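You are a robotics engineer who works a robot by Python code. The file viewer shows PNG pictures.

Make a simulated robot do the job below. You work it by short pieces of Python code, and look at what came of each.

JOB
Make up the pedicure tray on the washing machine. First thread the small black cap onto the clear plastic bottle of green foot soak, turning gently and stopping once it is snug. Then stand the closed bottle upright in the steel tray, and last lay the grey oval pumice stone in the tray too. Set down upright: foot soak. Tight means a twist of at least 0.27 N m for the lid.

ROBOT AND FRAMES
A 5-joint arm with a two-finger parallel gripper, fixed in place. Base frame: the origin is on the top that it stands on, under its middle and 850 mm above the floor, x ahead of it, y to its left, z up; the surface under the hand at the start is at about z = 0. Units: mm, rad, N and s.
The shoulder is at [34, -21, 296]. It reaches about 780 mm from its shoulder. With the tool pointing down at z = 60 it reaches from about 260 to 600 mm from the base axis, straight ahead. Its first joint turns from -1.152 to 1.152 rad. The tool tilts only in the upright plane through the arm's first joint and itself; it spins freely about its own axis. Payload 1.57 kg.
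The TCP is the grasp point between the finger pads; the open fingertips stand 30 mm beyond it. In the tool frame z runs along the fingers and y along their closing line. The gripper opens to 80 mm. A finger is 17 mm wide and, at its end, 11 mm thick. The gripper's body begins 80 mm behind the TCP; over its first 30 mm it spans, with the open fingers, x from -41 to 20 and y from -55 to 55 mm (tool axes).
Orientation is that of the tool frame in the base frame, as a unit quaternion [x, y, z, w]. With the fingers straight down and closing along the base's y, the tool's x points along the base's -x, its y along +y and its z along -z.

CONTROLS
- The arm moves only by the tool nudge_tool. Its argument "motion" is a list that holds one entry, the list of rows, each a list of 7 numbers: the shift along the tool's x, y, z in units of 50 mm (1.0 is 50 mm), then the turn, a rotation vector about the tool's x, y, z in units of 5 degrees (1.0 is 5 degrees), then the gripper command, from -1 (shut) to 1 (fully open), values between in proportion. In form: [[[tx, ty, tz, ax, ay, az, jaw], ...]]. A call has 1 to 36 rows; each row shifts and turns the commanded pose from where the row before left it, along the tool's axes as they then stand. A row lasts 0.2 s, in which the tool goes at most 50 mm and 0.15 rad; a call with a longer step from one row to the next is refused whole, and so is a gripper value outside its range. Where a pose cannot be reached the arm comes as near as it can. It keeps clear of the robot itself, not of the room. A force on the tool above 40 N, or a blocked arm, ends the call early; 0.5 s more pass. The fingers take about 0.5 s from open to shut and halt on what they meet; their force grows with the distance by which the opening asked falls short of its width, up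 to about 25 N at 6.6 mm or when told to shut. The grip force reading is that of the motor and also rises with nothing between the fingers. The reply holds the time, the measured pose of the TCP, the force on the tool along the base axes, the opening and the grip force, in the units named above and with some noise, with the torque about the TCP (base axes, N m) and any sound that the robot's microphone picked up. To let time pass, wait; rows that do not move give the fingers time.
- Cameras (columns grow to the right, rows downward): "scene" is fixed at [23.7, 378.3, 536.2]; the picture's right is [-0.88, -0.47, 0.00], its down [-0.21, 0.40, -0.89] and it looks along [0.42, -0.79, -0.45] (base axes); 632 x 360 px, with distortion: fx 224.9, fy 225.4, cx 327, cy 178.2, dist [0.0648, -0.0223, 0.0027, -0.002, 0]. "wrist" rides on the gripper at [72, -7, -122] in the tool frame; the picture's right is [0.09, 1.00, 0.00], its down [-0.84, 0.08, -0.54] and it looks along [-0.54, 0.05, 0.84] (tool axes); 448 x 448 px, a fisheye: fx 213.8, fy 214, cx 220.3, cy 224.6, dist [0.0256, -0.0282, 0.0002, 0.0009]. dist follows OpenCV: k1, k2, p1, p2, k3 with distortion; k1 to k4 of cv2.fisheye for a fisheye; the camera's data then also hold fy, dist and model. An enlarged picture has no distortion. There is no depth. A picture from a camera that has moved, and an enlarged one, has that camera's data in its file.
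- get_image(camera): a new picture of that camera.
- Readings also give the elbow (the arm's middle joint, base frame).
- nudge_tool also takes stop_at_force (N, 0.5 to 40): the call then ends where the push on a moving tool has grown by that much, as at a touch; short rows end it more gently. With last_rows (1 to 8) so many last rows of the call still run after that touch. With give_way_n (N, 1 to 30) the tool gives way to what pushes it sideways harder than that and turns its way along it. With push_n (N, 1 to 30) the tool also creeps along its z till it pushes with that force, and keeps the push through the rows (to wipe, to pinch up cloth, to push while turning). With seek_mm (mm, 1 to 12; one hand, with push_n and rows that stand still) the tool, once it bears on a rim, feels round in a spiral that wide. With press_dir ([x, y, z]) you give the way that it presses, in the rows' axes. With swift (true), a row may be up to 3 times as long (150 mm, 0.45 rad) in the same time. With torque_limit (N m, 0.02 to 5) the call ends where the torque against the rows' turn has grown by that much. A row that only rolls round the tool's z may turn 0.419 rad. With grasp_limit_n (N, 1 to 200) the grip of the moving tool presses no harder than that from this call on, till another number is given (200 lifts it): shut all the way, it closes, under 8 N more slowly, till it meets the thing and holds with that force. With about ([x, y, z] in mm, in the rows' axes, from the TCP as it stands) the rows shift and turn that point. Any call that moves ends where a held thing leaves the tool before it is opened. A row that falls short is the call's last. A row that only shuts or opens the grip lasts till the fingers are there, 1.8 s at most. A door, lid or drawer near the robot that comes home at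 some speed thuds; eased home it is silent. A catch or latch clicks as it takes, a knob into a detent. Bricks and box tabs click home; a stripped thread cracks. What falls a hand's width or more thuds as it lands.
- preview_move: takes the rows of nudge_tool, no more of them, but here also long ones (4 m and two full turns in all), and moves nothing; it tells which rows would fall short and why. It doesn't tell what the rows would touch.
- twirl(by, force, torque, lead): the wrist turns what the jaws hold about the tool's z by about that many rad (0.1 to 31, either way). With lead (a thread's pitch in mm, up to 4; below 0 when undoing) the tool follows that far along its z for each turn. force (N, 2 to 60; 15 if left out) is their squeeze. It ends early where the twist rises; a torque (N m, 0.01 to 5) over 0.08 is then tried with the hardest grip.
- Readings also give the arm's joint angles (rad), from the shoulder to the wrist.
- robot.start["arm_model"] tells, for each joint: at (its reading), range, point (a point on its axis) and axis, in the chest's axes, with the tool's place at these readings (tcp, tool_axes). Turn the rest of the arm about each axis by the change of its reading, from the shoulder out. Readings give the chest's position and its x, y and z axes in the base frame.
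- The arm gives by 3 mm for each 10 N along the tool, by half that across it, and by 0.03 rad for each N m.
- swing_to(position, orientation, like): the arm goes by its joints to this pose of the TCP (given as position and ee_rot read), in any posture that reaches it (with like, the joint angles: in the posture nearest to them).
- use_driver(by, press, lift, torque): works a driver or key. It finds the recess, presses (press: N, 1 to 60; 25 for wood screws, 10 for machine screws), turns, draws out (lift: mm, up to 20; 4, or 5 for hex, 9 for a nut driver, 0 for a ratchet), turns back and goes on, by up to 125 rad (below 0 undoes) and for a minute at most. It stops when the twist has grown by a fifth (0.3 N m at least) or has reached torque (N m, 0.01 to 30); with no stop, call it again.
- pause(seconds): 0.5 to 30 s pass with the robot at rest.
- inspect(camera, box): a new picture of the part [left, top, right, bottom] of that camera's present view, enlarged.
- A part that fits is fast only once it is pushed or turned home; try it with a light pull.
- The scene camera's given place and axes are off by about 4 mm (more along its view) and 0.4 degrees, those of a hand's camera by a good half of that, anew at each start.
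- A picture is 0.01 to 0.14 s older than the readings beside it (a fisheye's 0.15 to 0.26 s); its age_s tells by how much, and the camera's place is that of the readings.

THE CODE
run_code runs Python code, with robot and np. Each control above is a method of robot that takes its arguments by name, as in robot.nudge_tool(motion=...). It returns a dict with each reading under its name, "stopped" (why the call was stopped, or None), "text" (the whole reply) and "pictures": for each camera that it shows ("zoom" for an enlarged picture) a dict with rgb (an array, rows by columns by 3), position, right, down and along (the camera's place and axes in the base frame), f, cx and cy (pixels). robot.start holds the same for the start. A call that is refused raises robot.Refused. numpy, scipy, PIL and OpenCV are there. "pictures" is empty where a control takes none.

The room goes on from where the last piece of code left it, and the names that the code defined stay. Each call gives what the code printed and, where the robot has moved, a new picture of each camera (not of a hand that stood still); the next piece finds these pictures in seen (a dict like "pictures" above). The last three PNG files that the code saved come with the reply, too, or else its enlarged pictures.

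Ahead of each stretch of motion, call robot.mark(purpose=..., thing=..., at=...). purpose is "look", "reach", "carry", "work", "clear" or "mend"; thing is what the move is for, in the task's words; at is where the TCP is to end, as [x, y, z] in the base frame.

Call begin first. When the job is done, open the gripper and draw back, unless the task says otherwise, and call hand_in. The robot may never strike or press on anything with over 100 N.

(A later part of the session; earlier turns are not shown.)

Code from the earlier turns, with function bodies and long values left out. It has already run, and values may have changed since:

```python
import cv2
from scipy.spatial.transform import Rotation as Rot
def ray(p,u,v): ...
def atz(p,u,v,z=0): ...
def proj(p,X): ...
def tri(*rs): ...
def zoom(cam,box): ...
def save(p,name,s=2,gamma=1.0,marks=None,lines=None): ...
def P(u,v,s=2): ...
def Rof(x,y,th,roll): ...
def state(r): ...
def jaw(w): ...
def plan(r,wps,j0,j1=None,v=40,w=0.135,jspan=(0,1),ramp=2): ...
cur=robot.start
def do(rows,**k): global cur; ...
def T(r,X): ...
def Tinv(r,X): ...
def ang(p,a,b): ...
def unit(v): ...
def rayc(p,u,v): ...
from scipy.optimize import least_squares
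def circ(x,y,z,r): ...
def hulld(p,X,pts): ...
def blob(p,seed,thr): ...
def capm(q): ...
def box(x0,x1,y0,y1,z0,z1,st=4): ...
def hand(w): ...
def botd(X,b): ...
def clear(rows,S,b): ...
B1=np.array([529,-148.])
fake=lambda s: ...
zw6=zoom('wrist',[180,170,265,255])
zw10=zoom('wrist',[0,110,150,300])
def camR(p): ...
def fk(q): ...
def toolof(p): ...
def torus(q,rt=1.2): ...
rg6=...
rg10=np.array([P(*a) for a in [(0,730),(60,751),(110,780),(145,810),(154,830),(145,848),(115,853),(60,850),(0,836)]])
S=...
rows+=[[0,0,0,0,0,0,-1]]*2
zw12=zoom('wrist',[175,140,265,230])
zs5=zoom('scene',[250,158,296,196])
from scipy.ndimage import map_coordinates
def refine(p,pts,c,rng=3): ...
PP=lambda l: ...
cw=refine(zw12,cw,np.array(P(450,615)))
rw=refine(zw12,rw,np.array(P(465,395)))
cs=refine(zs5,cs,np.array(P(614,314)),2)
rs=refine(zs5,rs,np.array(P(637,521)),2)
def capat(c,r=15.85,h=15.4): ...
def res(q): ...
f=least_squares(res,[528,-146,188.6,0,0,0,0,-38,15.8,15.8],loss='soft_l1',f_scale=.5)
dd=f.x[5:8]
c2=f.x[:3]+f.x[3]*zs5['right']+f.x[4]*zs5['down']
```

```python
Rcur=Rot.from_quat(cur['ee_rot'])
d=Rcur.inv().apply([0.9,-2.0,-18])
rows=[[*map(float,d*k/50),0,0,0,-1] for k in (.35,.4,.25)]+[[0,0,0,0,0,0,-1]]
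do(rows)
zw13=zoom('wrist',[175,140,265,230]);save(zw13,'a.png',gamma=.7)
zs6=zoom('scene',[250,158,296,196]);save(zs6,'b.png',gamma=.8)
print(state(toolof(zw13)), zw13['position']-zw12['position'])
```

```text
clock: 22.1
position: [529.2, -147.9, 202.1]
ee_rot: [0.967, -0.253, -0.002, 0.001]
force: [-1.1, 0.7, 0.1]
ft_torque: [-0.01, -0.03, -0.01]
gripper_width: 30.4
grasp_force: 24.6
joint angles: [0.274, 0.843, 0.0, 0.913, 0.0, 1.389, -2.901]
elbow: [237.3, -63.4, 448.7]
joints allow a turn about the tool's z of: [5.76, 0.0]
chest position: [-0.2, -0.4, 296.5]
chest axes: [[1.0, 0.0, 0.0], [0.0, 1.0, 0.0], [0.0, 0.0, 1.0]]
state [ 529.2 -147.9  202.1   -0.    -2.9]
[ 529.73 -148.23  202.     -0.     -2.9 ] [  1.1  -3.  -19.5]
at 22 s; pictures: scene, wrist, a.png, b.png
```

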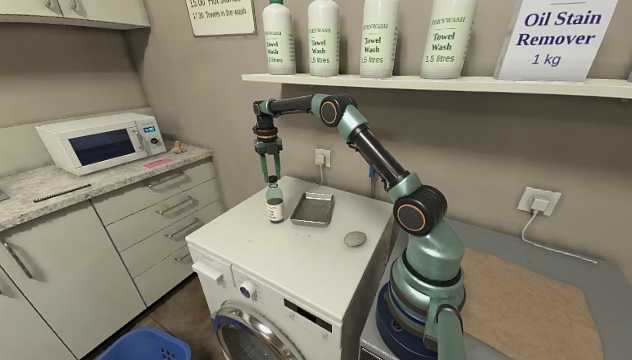

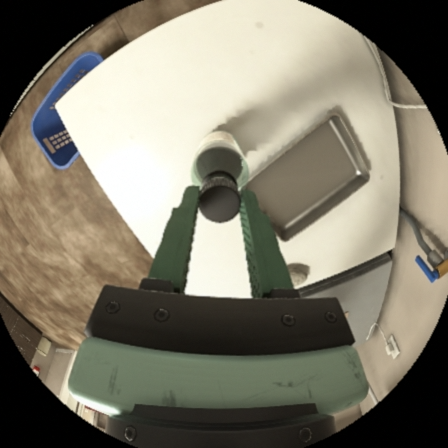

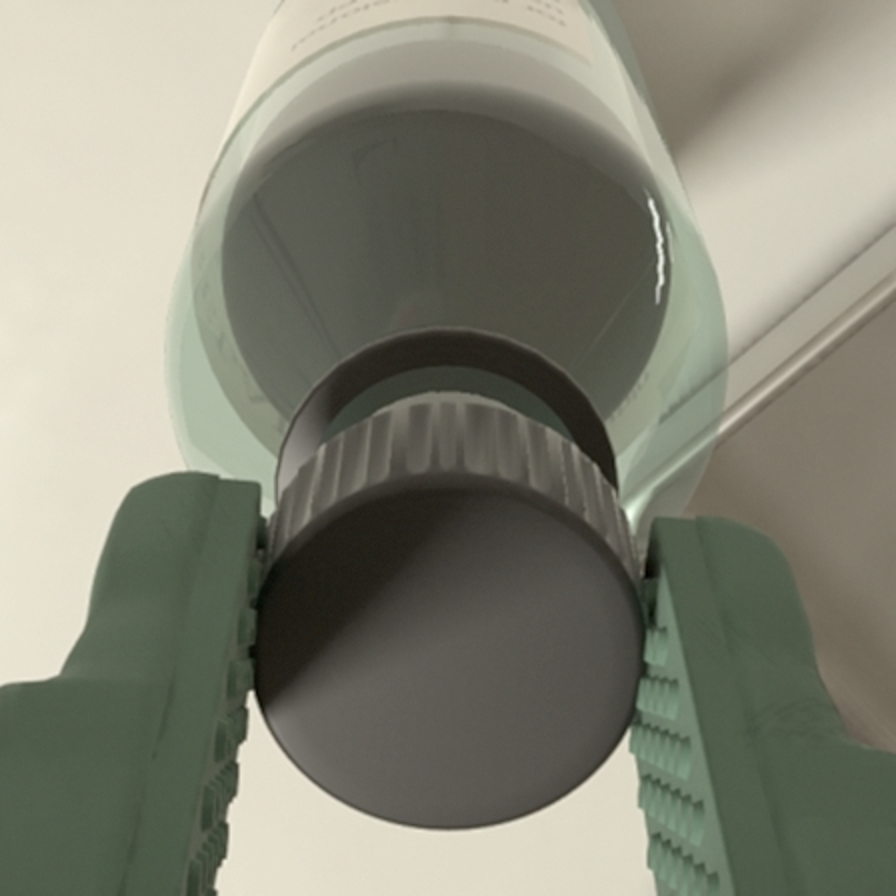

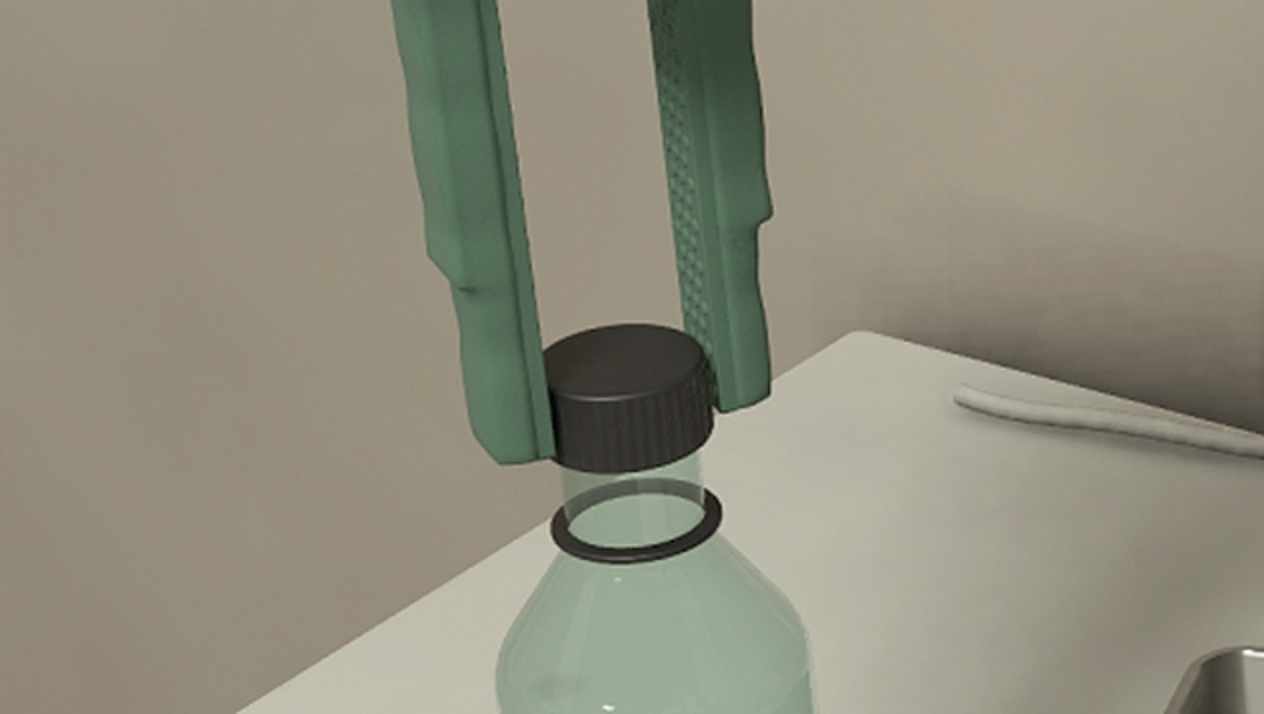

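```python
rw=refine(zw13,PP([(276,490),(282,445),(305,400),(350,356),(400,333),(447,326),(500,335),(550,362),(590,405),(612,455),(617,485)]),np.array(P(447,490)),2)
cs=refine(zs6,PP([(555,344),(590,329),(635,323),(675,329),(697,340),(713,433),(694,455),(654,469),(609,473),(574,470)]),np.array(P(628,398)),2)
def res(q):
    c1=q[:3];c2=c1+q[3]*zs5['right']+q[4]*zs5['down'];d=q[5:8]
    return np.r_[hulld(zw13,capat(c1,q[9]),cw),hulld(zw13,torus([*(c1+d),q[8]]),rw),hulld(zs6,capat(c2,q[9]),cs),hulld(zs6,torus([*(c2+d),q[8]]),rs),(q[2]-169.2)*1]
f=least_squares(res,[528,-146,169,0,0,0,0,-18,15.8,15.8],loss='soft_l1',f_scale=.5);print(f.x)
dd=f.x[5:8]
```

```text
[ 528.59 -147.73  169.45    6.41   -1.31   -0.22    0.35  -18.14   15.91
   15.83]
at 22 s; pictures: none, as the robot has not moved
```

```python
Rcur=Rot.from_quat(cur['ee_rot'])
rows=[[*map(float,Rcur.inv().apply([-0.2,0.45,-1.5])/50),0,0,0,-1]]+[[0,0,2/50,0,0,0,-1]]*7
do(rows,stop_at_force=4)
def look():
    global zwA,zsA
    zwA=zoom('wrist',[165,110,275,230]);save(zwA,'a.png',gamma=.7)
    zsA=zoom('scene',[250,168,300,226]);save(zsA,'b.png',gamma=.8)
    z=zoom('scene',[256,170,290,192]);save(z,'c.png',gamma=.7)
    print('tool by cam',state(toolof(zwA)))
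    return zwA,zsA,z
lk0=look()
```

```text
clock: 24.3
position: [528.9, -148.0, 191.1]
ee_rot: [0.967, -0.253, -0.002, 0.001]
force: [-0.6, -1.2, 1.3]
ft_torque: [-0.03, 0.02, 0.01]
gripper_width: 30.4
grasp_force: 25.1
joint angles: [0.272, 0.846, 0.0, 0.941, 0.0, 1.356, -2.901]
elbow: [238.0, -67.8, 448.7]
joints allow a turn about the tool's z of: [5.76, 0.0]
chest position: [-0.2, -0.4, 296.5]
chest axes: [[1.0, 0.0, 0.0], [0.0, 1.0, 0.0], [0.0, 0.0, 1.0]]
stopped in row 8: the force on the tool changed by as much as was asked; the commanded pose now lies on the row's line, as far along as the tool got
state [ 528.9 -148.   191.1   -0.    -2.9]
tool by cam [ 529.95 -147.95  191.73   -0.     -2.9 ]
at 24 s; pictures: scene, wrist, a.png, b.png, c.png
```

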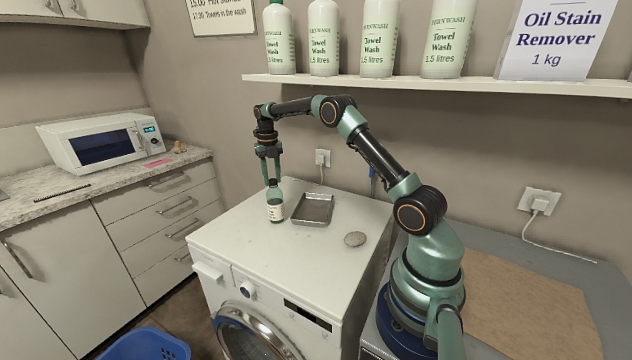

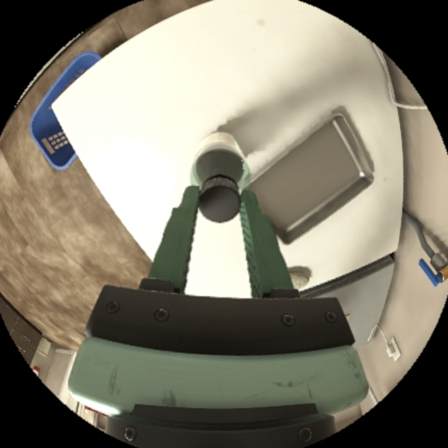

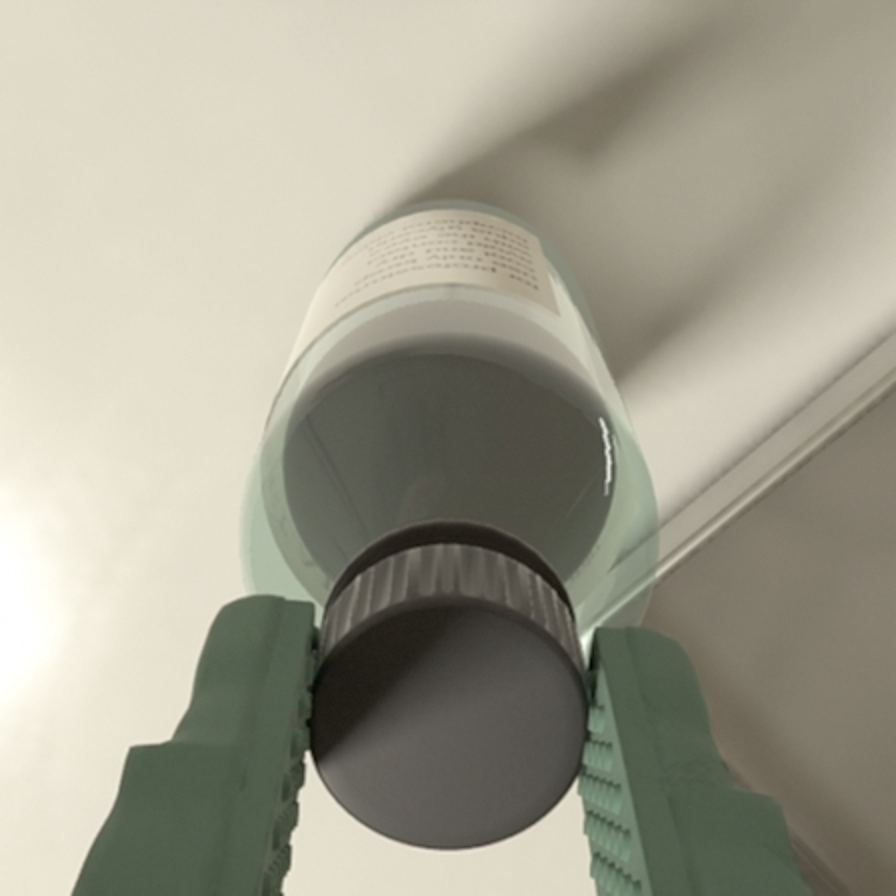

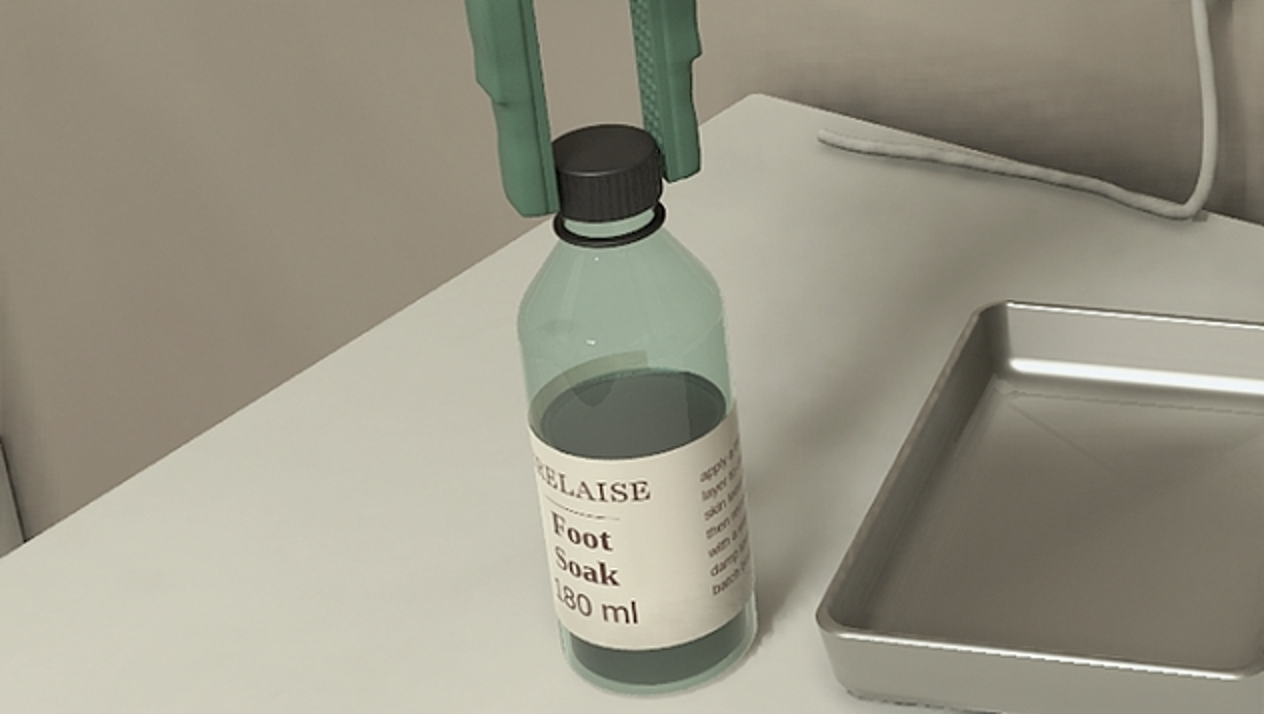

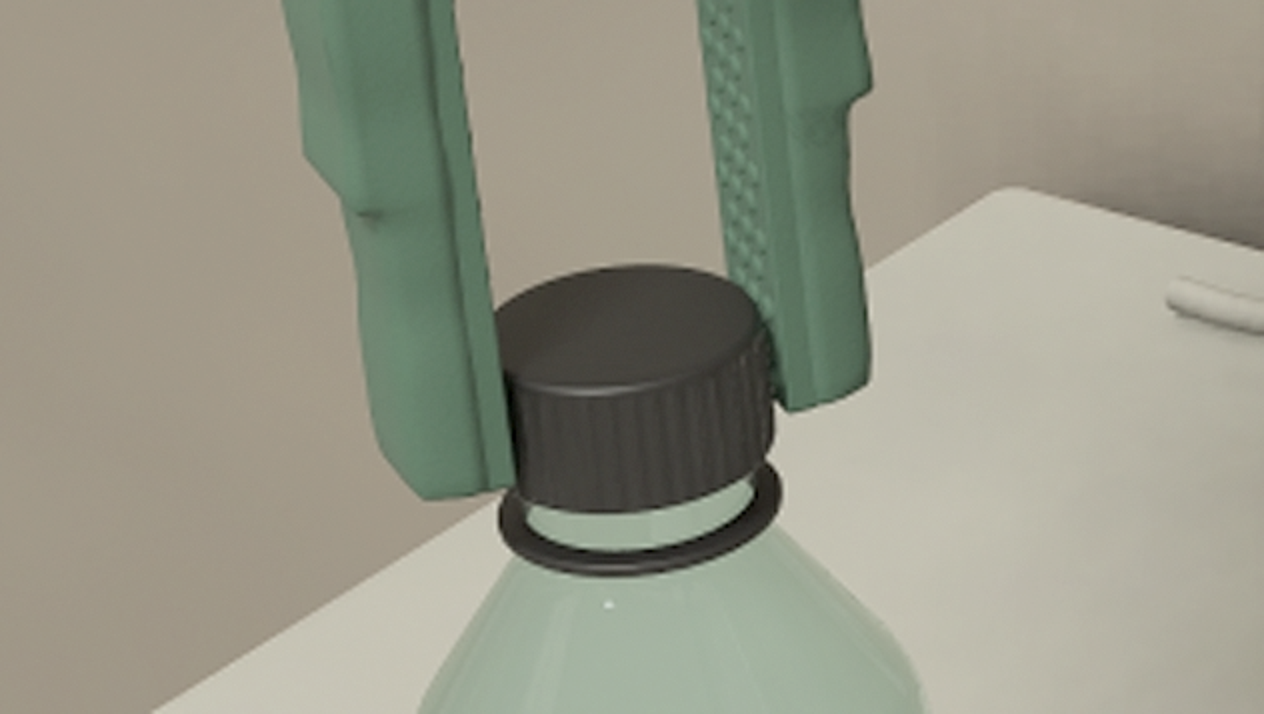

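```python
robot.mark(purpose='work',thing='small black cap',at=[529.5,-148,187])
def turn(a,n): return [[0,0,0,0,0,float(a/n/np.radians(5)),-1]]*n
do([[0,0,0,0,0,0,-1]]+turn(3.6,18),push_n=10,torque_limit=0.15)
lk1=look()
```

```text
clock: 28.6
position: [529.5, -148.1, 189.2]
ee_rot: [0.466, 0.885, 0.001, 0.001]
force: [-0.8, 1.3, 10.8]
ft_torque: [-0.07, 0.15, 0.03]
gripper_width: 30.4
grasp_force: 24.5
joint angles: [0.271, 0.846, 0.0, 0.949, 0.0, 1.344, 0.698]
elbow: [238.0, -67.8, 448.7]
joints allow a turn about the tool's z of: [2.269, -3.665]
chest position: [-0.2, -0.4, 296.5]
chest axes: [[1.0, 0.0, 0.0001], [0.0, 1.0, 0.0], [-0.0001, 0.0, 1.0]]
state [ 529.5 -148.1  189.2    0.     0.7]
tool by cam [ 529.2  -146.68  188.65    0.      0.7 ]
at 29 s; pictures: scene, wrist, a.png, b.png, c.png
```

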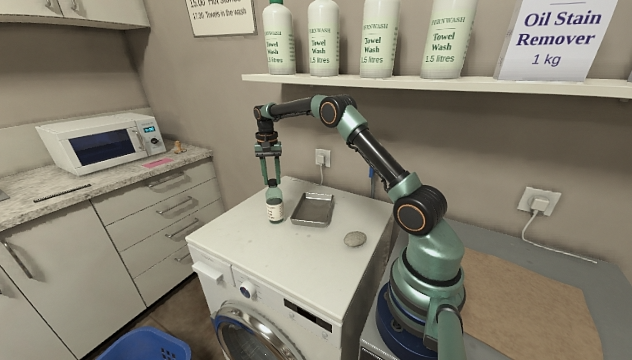

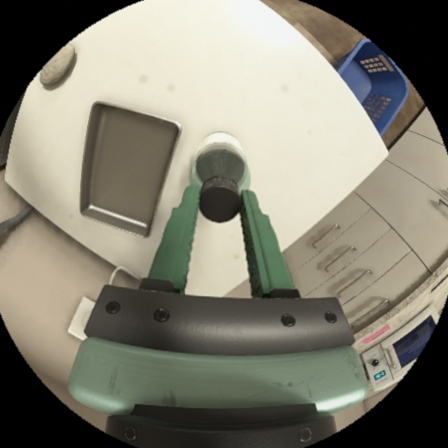

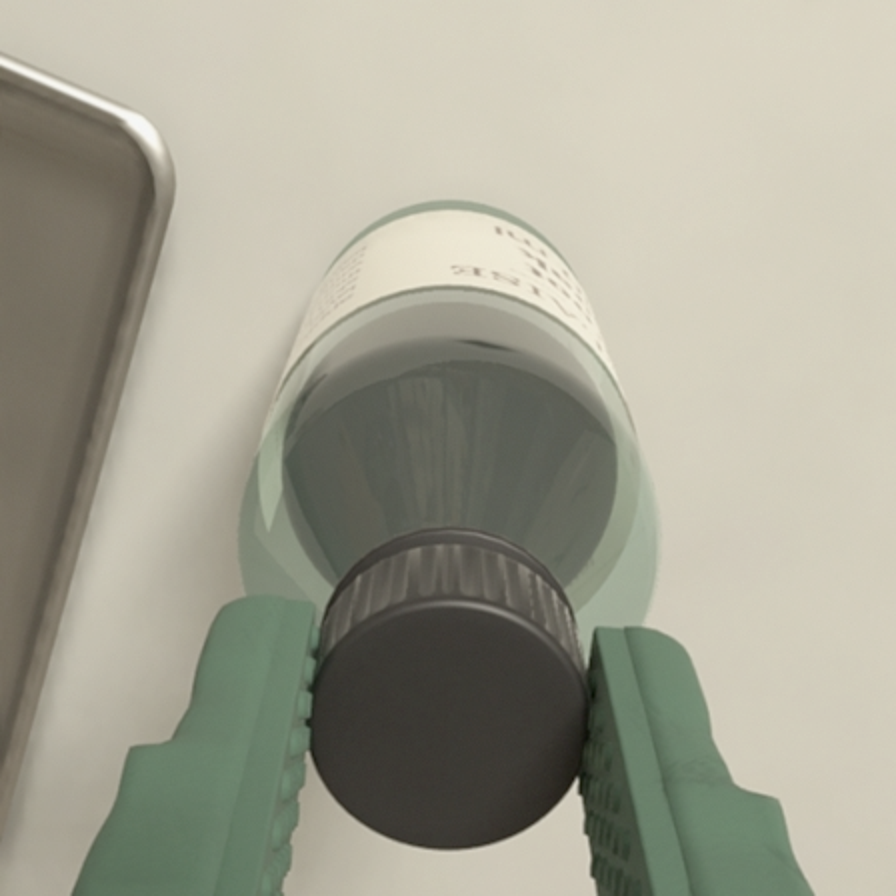

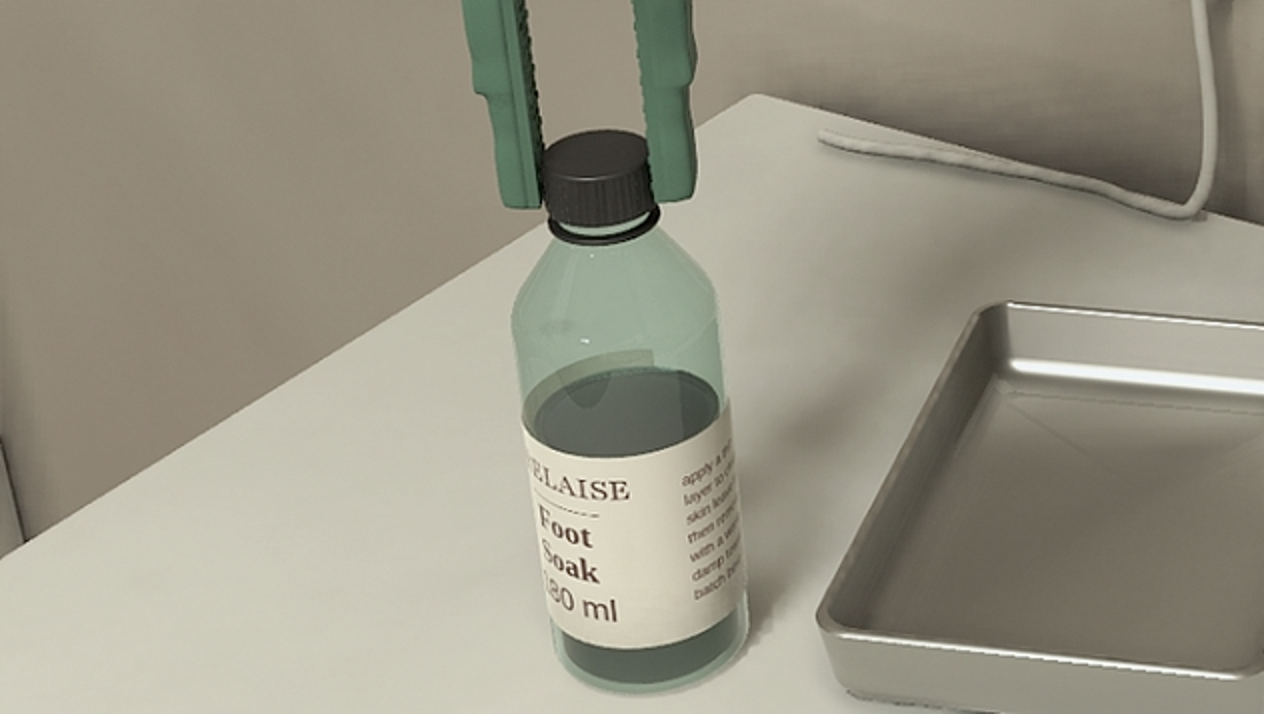

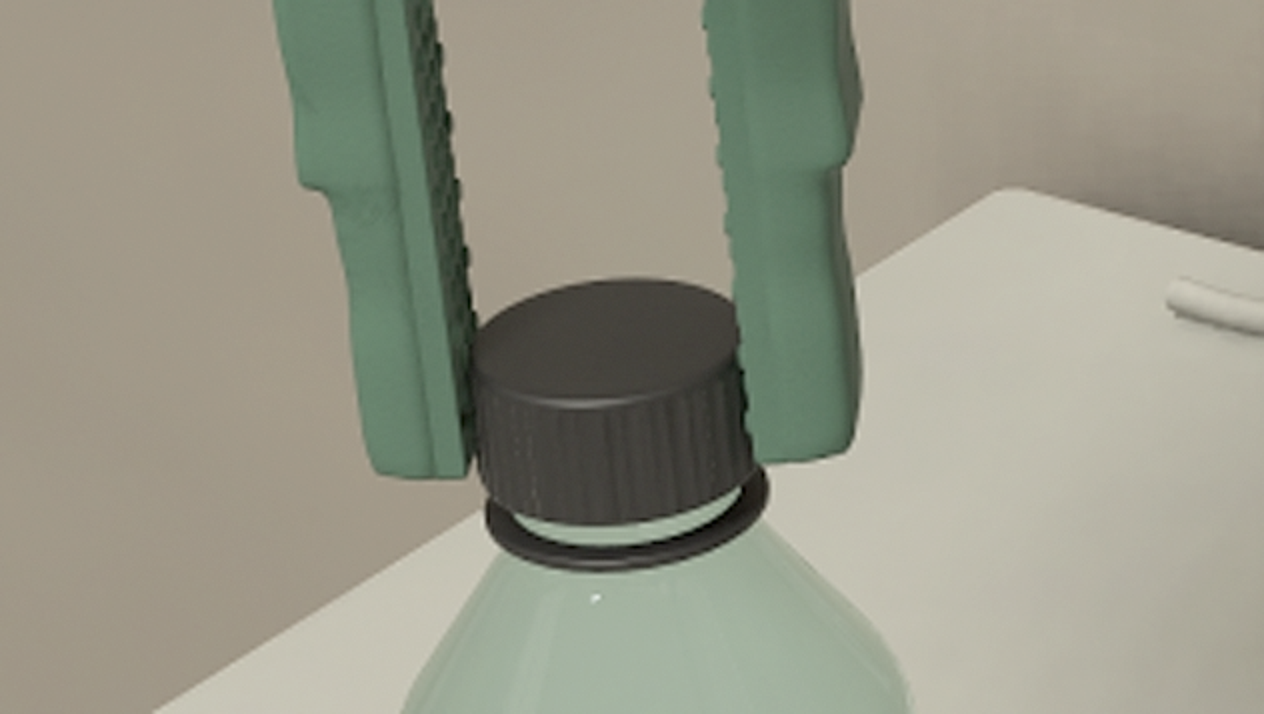

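```python
do(turn(2.2,14),push_n=12,torque_limit=0.15)
lk2=look()
```

```text
clock: 33.0
position: [528.7, -147.3, 189.2]
ee_rot: [1.0, -0.01, 0.003, 0.001]
force: [-1.0, 0.6, 11.6]
ft_torque: [0.16, 0.08, 0.17]
gripper_width: 30.4
grasp_force: 25.0
joint angles: [0.272, 0.841, 0.0, 0.962, 0.0, 1.333, 2.89]
elbow: [239.2, -67.6, 449.7]
joints allow a turn about the tool's z of: [0.0, -5.76]
chest position: [-0.2, -0.4, 296.5]
chest axes: [[1.0, 0.0, 0.0001], [0.0, 1.0, 0.0], [-0.0001, 0.0, 1.0]]
state [ 528.7  -147.3   189.2     0.01    2.89]
tool by cam [ 528.85 -145.9   188.88    0.01    2.89]
at 33 s; pictures: scene, wrist, a.png, b.png, c.png
```

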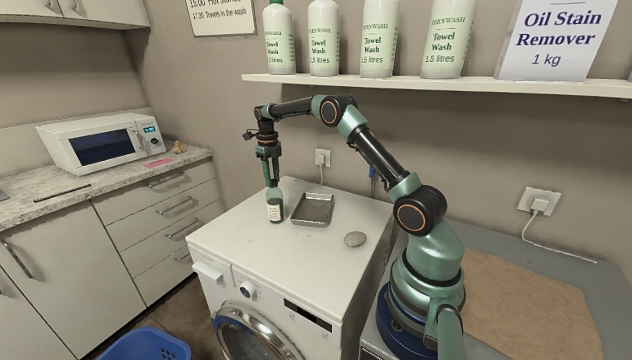

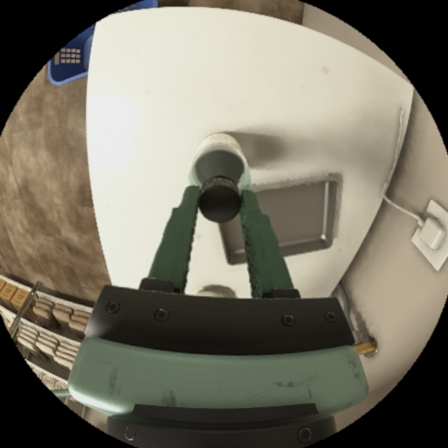

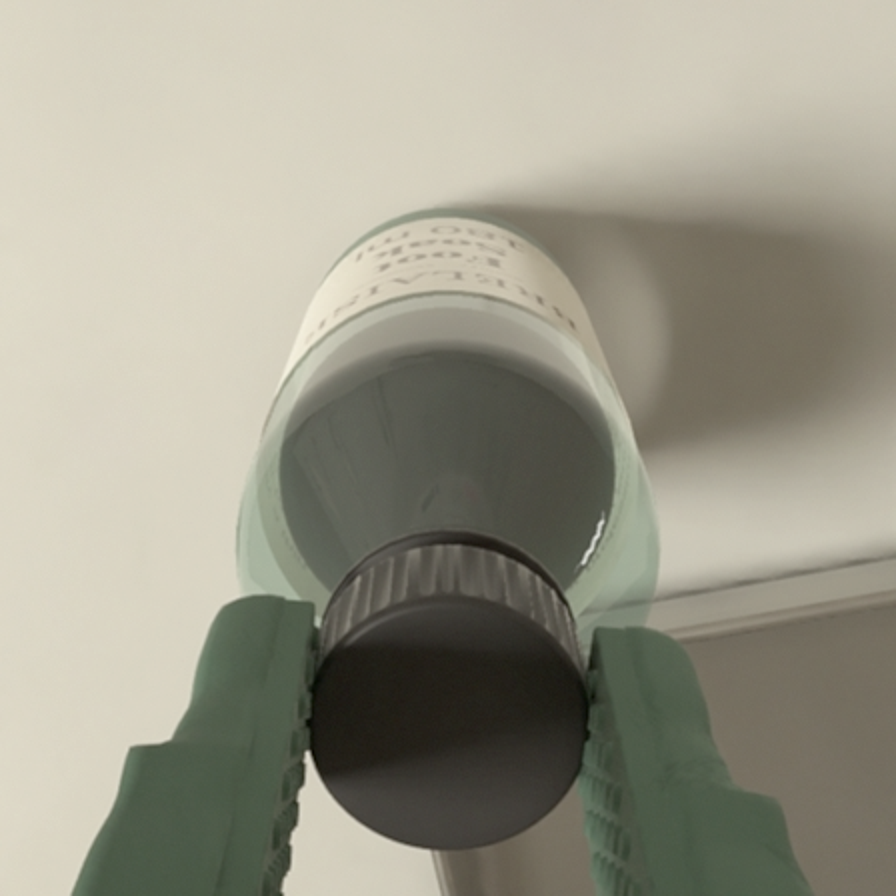

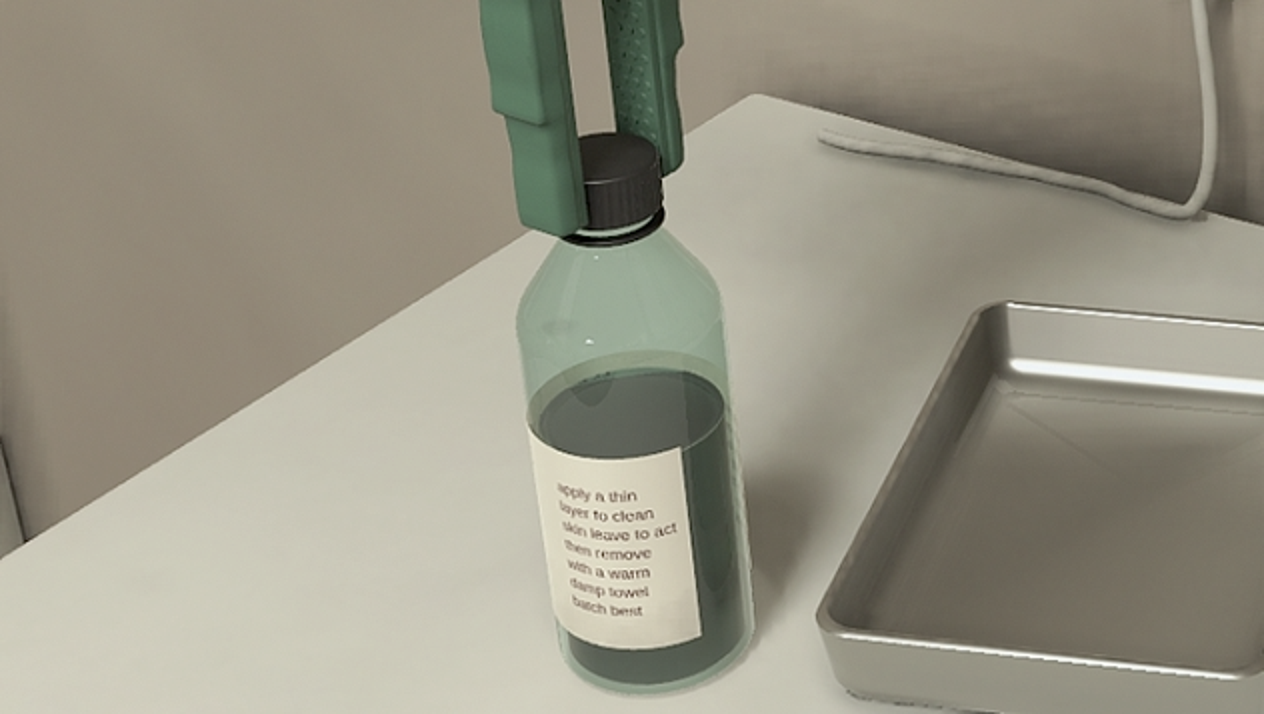

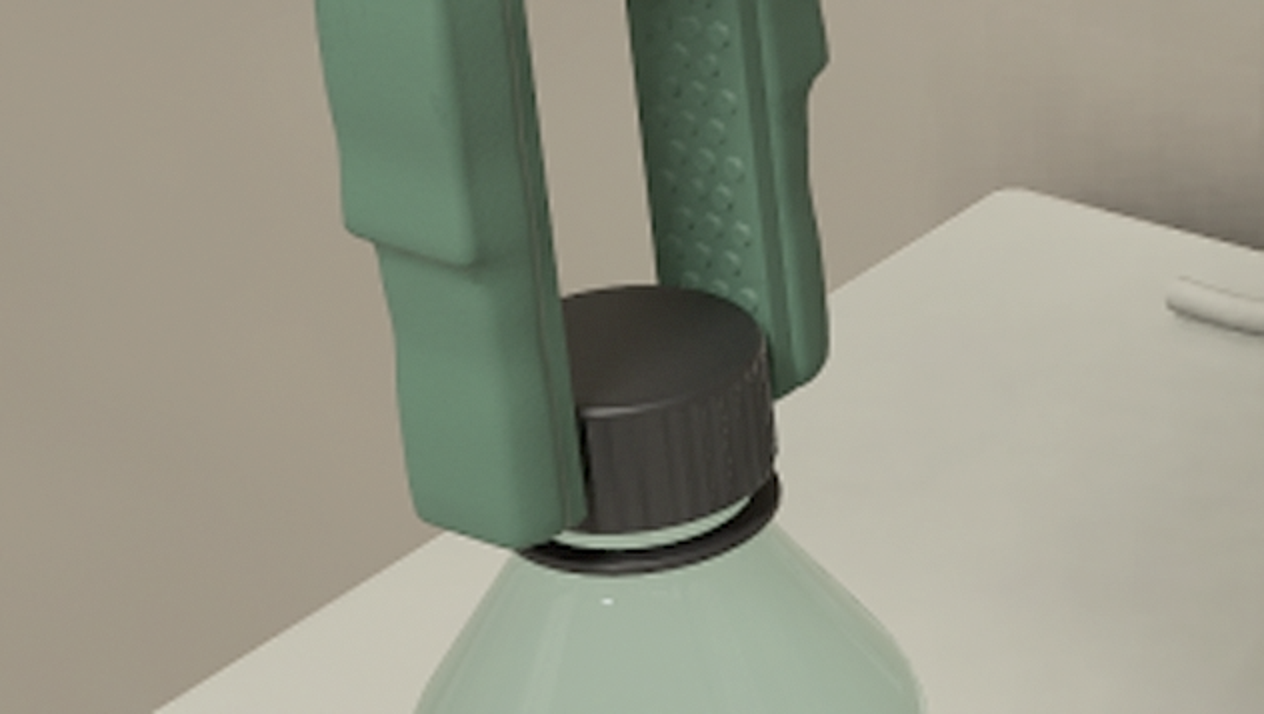

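```python
do([[0,0,-2.8/50,0,0,0,-1]])
if abs(cur['force'][2]-2)<4 and cur['position'][2]<191:
    j=jaw(42)
    do([[0,0,0,0,0,0,j]]+[[0,0,0,0,0,float(-a/np.radians(5)),j] for a in (.25,.4,.4,.4,.4,.25)])
lk3=look()
```

```text
clock: 33.4
position: [528.9, -147.3, 189.2]
ee_rot: [1.0, -0.011, 0.001, 0.001]
force: [-1.1, 0.0, 8.4]
ft_torque: [0.16, 0.11, 0.05]
gripper_width: 30.4
grasp_force: 25.2
joint angles: [0.272, 0.843, 0.0, 0.958, 0.0, 1.337, 2.892]
elbow: [239.2, -67.6, 449.7]
joints allow a turn about the tool's z of: [0.0, -5.76]
chest position: [-0.2, -0.4, 296.5]
chest axes: [[1.0, 0.0, 0.0001], [0.0, 1.0, 0.0], [-0.0001, 0.0, 1.0]]
state [ 528.9  -147.3   189.2     0.      2.89]
tool by cam [ 530.22 -145.84  189.48    0.01    2.9 ]
at 33 s; pictures: scene, wrist, a.png, b.png, c.png
```

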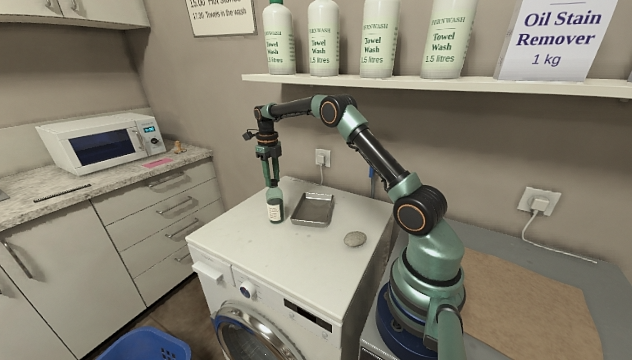

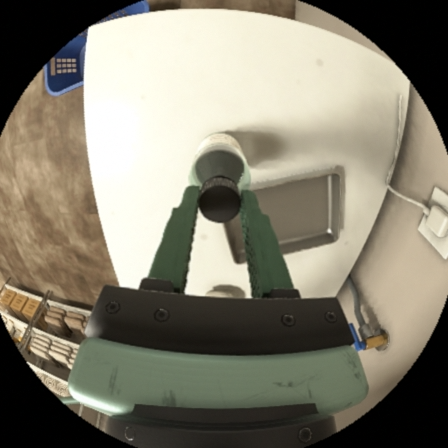

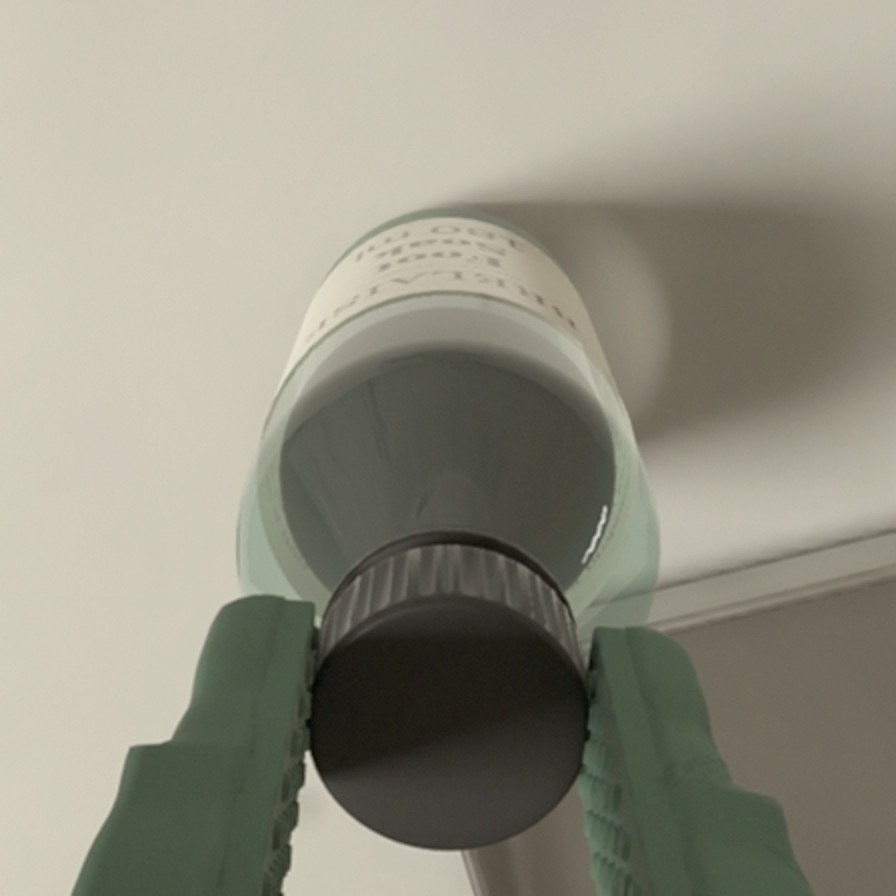

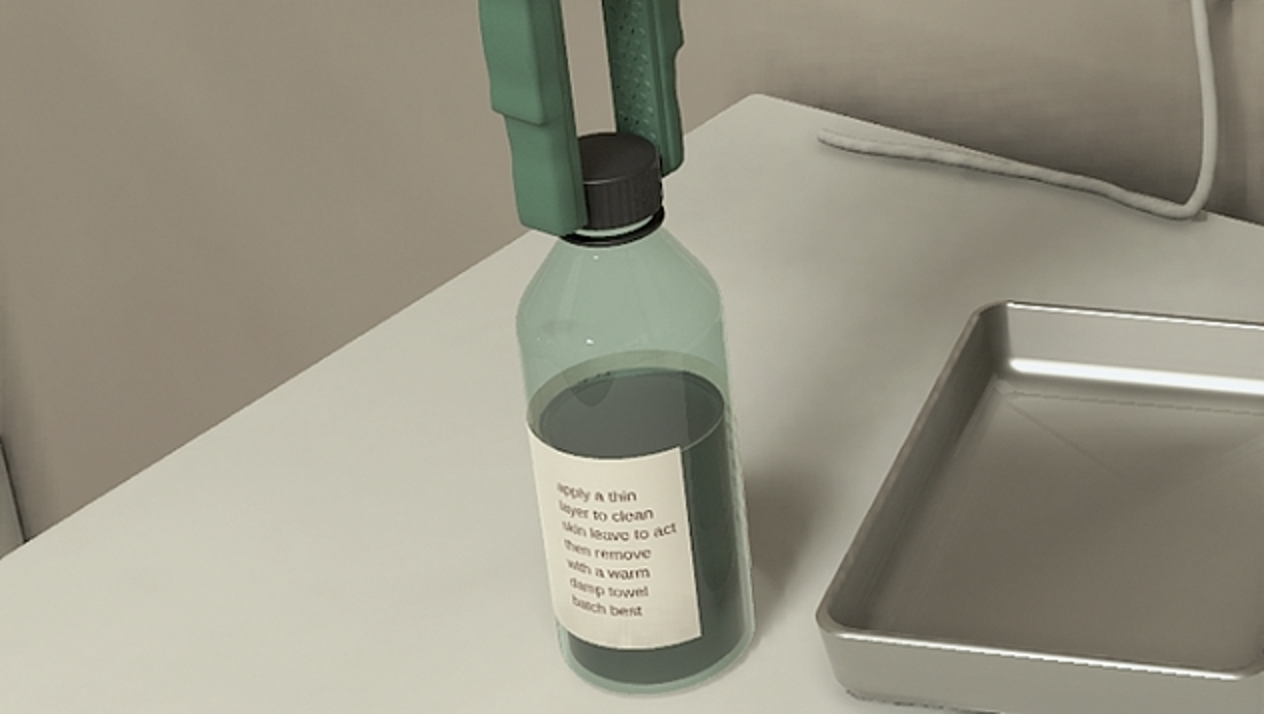

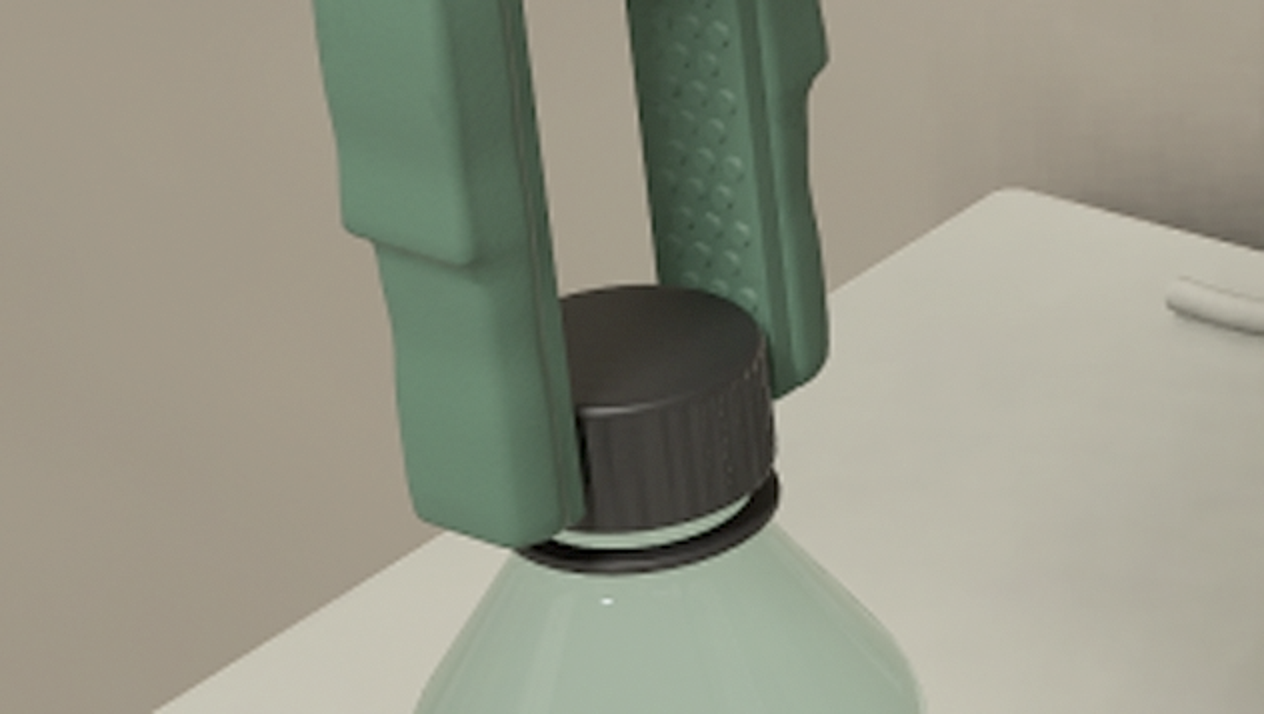

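```python
j=jaw(42)
do([[0,0,-1.2/50,0,0,0,-1],[0,0,0,0,0,0,j]]+[[0,0,0,0,0,float(-a/np.radians(5)),j] for a in (.25,.4,.4,.4,.4,.25)])
lk3=look()
```

```text
clock: 35.6
position: [528.3, -146.9, 185.4]
ee_rot: [0.508, 0.861, 0.0, -0.001]
force: [0.4, 0.0, 0.7]
ft_torque: [0.04, 0.01, -0.02]
gripper_width: 42.5
grasp_force: 0.1
joint angles: [0.272, 0.848, 0.0, 0.958, 0.0, 1.335, 0.794]
elbow: [239.2, -67.1, 449.8]
joints allow a turn about the tool's z of: [2.094, -3.665]
chest position: [-0.2, -0.4, 296.5]
chest axes: [[1.0, 0.0, 0.0], [0.0, 1.0, 0.0], [0.0, 0.0, 1.0]]
state [ 528.3  -146.9   185.4    -0.      0.79]
tool by cam [ 527.62 -146.29  185.33   -0.      0.8 ]
at 36 s; pictures: scene, wrist, a.png, b.png, c.png
```

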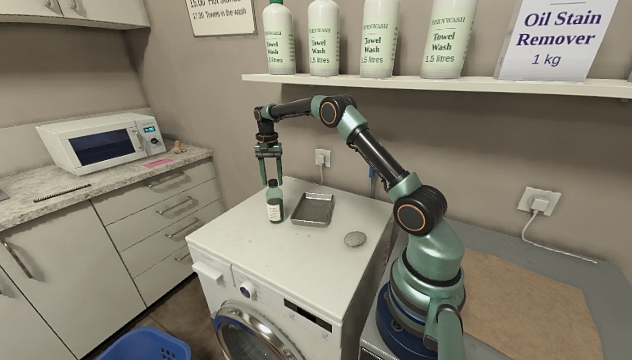

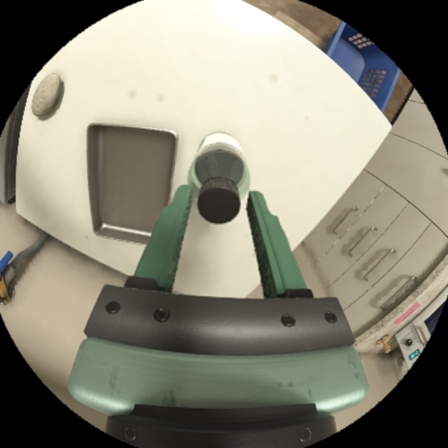

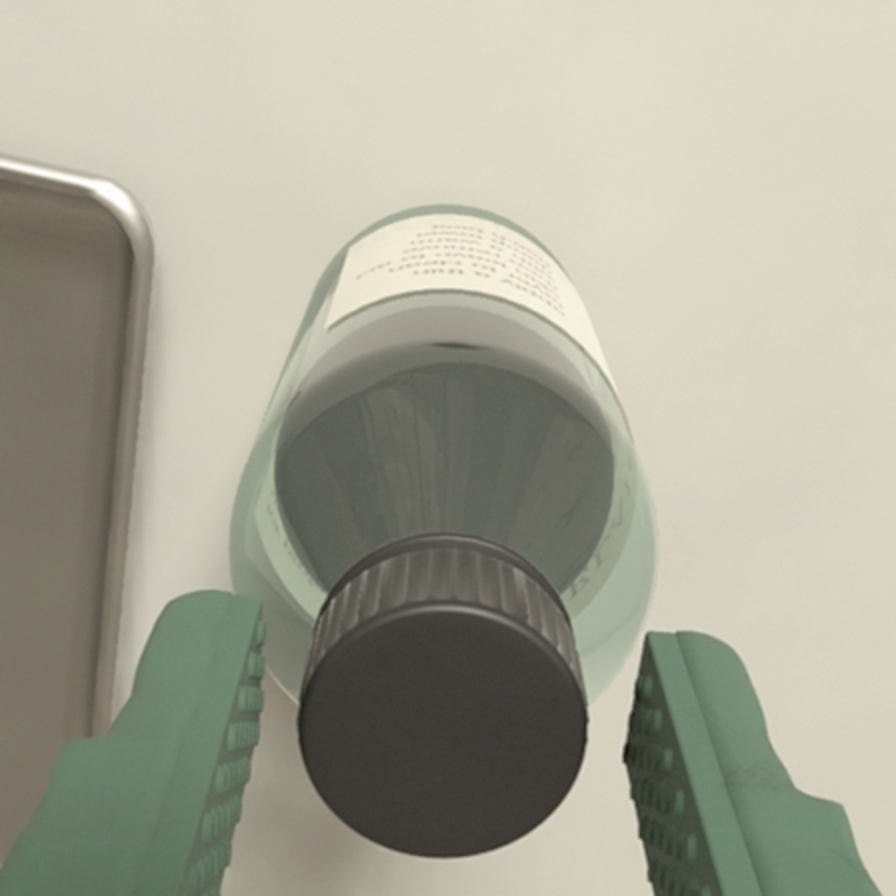

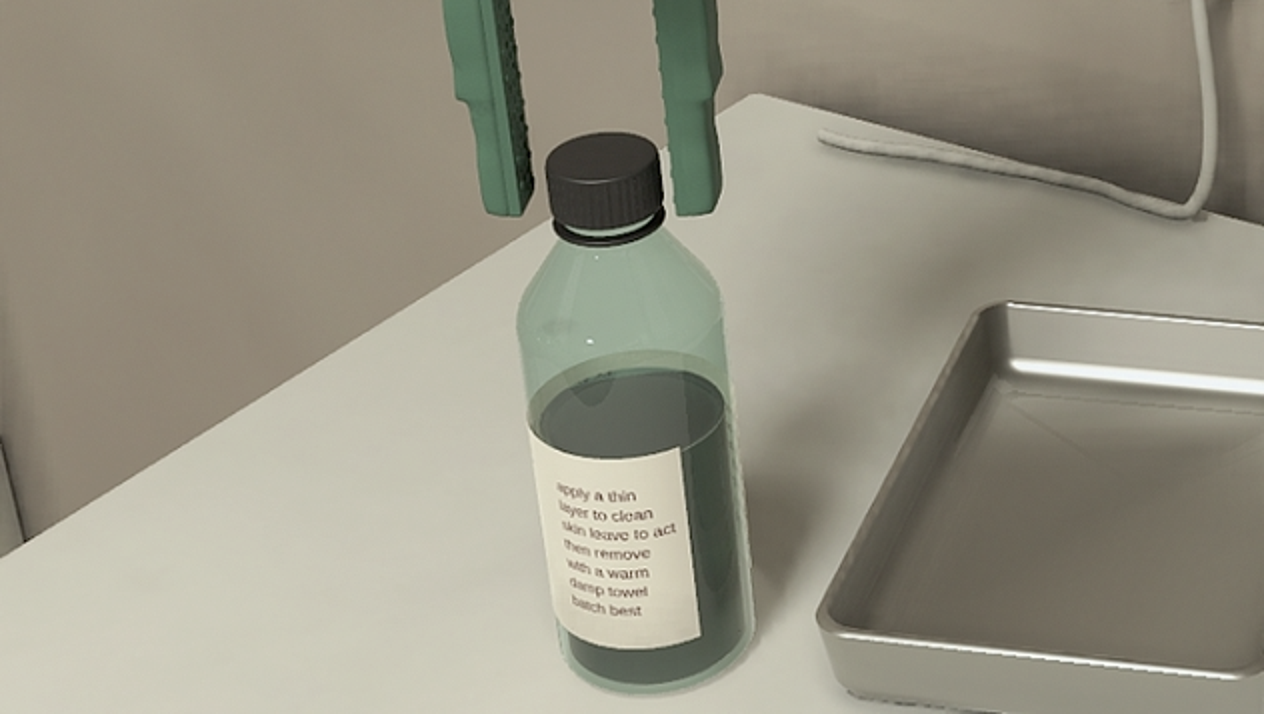

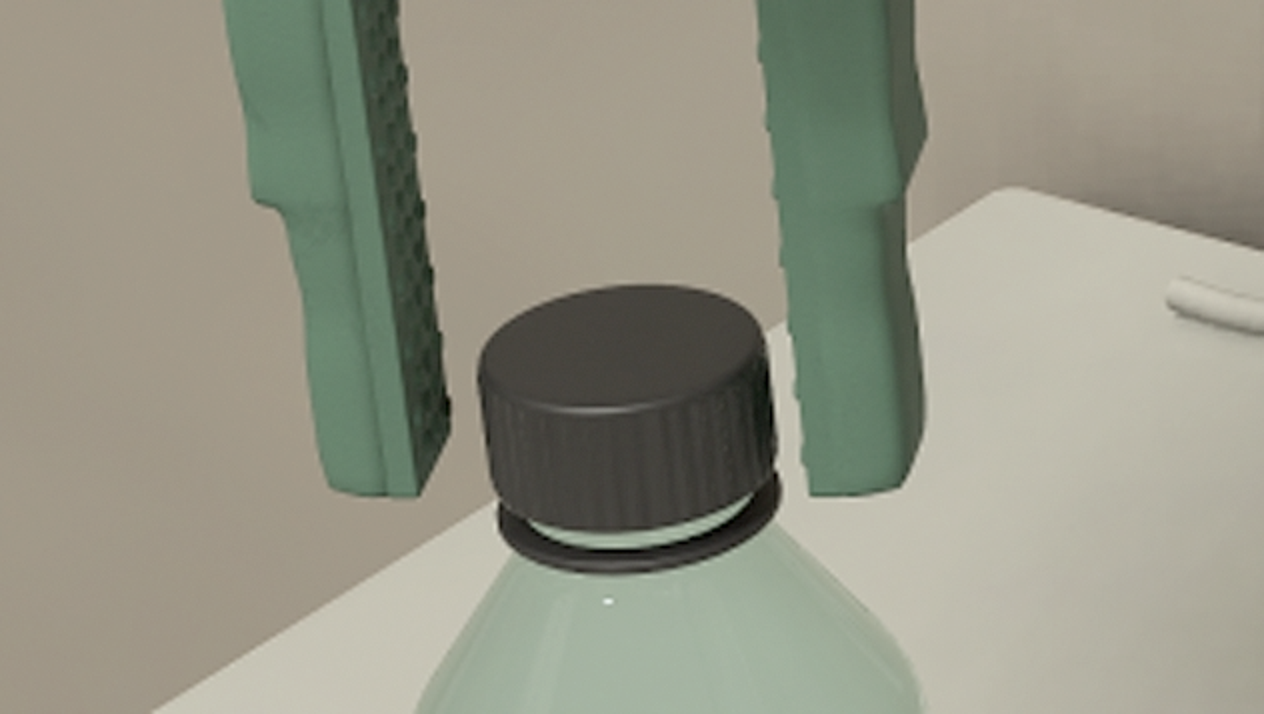

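```python
z=lk3[2]
ct=refine(z,PP([(478,375),(487,347),(515,320),(560,297),(610,286),(650,283),(700,288),(740,303),(762,330),(770,380),(776,430),(484,430),(489,470),(540,521),(570,528),(610,531),(660,526),(710,512),(740,498)]),np.array(P(627,408)),2)
rg=refine(z,PP([(497,515),(503,537),(530,560),(570,572),(610,575),(660,571),(710,557),(755,532),(776,510),(781,490)]),np.array(P(639,503)),2)
w=lk3[0]
cw3=refine(w,PP([(300,700),(301,745),(320,793),(360,835),(400,852),(443,857),(490,850),(535,825),(570,785),(586,735),(582,680),(308,660)]),np.array(P(443,715)),2)
rw3=refine(w,PP([(345,574),(375,550),(410,537),(445,533),(480,538),(515,553),(545,578)]),np.array(P(443,660)),2)
def capt(c,a,b): return Rot.from_rotvec([a,b,0]).apply(capm([0,0,15.85,15.4]))+c
def res(q):
    c1=q[:3];c2=c1+q[3]*z['right']+q[4]*z['down'];d=q[5:8]
    return np.r_[hulld(w,capt(c1,*q[8:]),cw3),hulld(w,torus([*(c1+d),15.9]),rw3),hulld(z,capt(c2,*q[8:]),ct),hulld(z,torus([*(c2+d),15.9]),rg)]
f=least_squares(res,[528,-146,155,6,-1,0,0,-4,0,0],loss='soft_l1',f_scale=.5);print(f.x,np.degrees(f.x[8:]),f.fun)
print('cap in tool now',Tinv(toolof(w),f.x[:3]),'before',Tinv(toolof(zw13),[528.59,-147.73,169.45]))
```

```text
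[ 527.43 -147.13  155.38    5.65   -2.13    0.1    -0.17   -4.81   -0.
   -0.  ] [-0.26 -0.1 ] [ 0.56 -0.57 -0.32 -0.    0.23  0.18  0.29 -0.13 -0.34 -0.52  0.84 -0.04
  0.21  0.02  0.36 -1.03 -0.93  0.7   0.11  0.01 -0.46 -0.06 -0.1   0.18
 -0.33  0.02  0.34 -0.9   0.25  0.23  0.15  0.44 -0.53 -0.16  0.4   0.04
 -0.07 -0.18 -0.17  0.25  0.25 -0.2  -0.14 -0.03 -0.11  0.18  0.12 -0.07]
cap in tool now [-0.68 -0.57 29.96] before [-1.16  0.12 32.55]
at 36 s; pictures: none, as the robot has not moved
```

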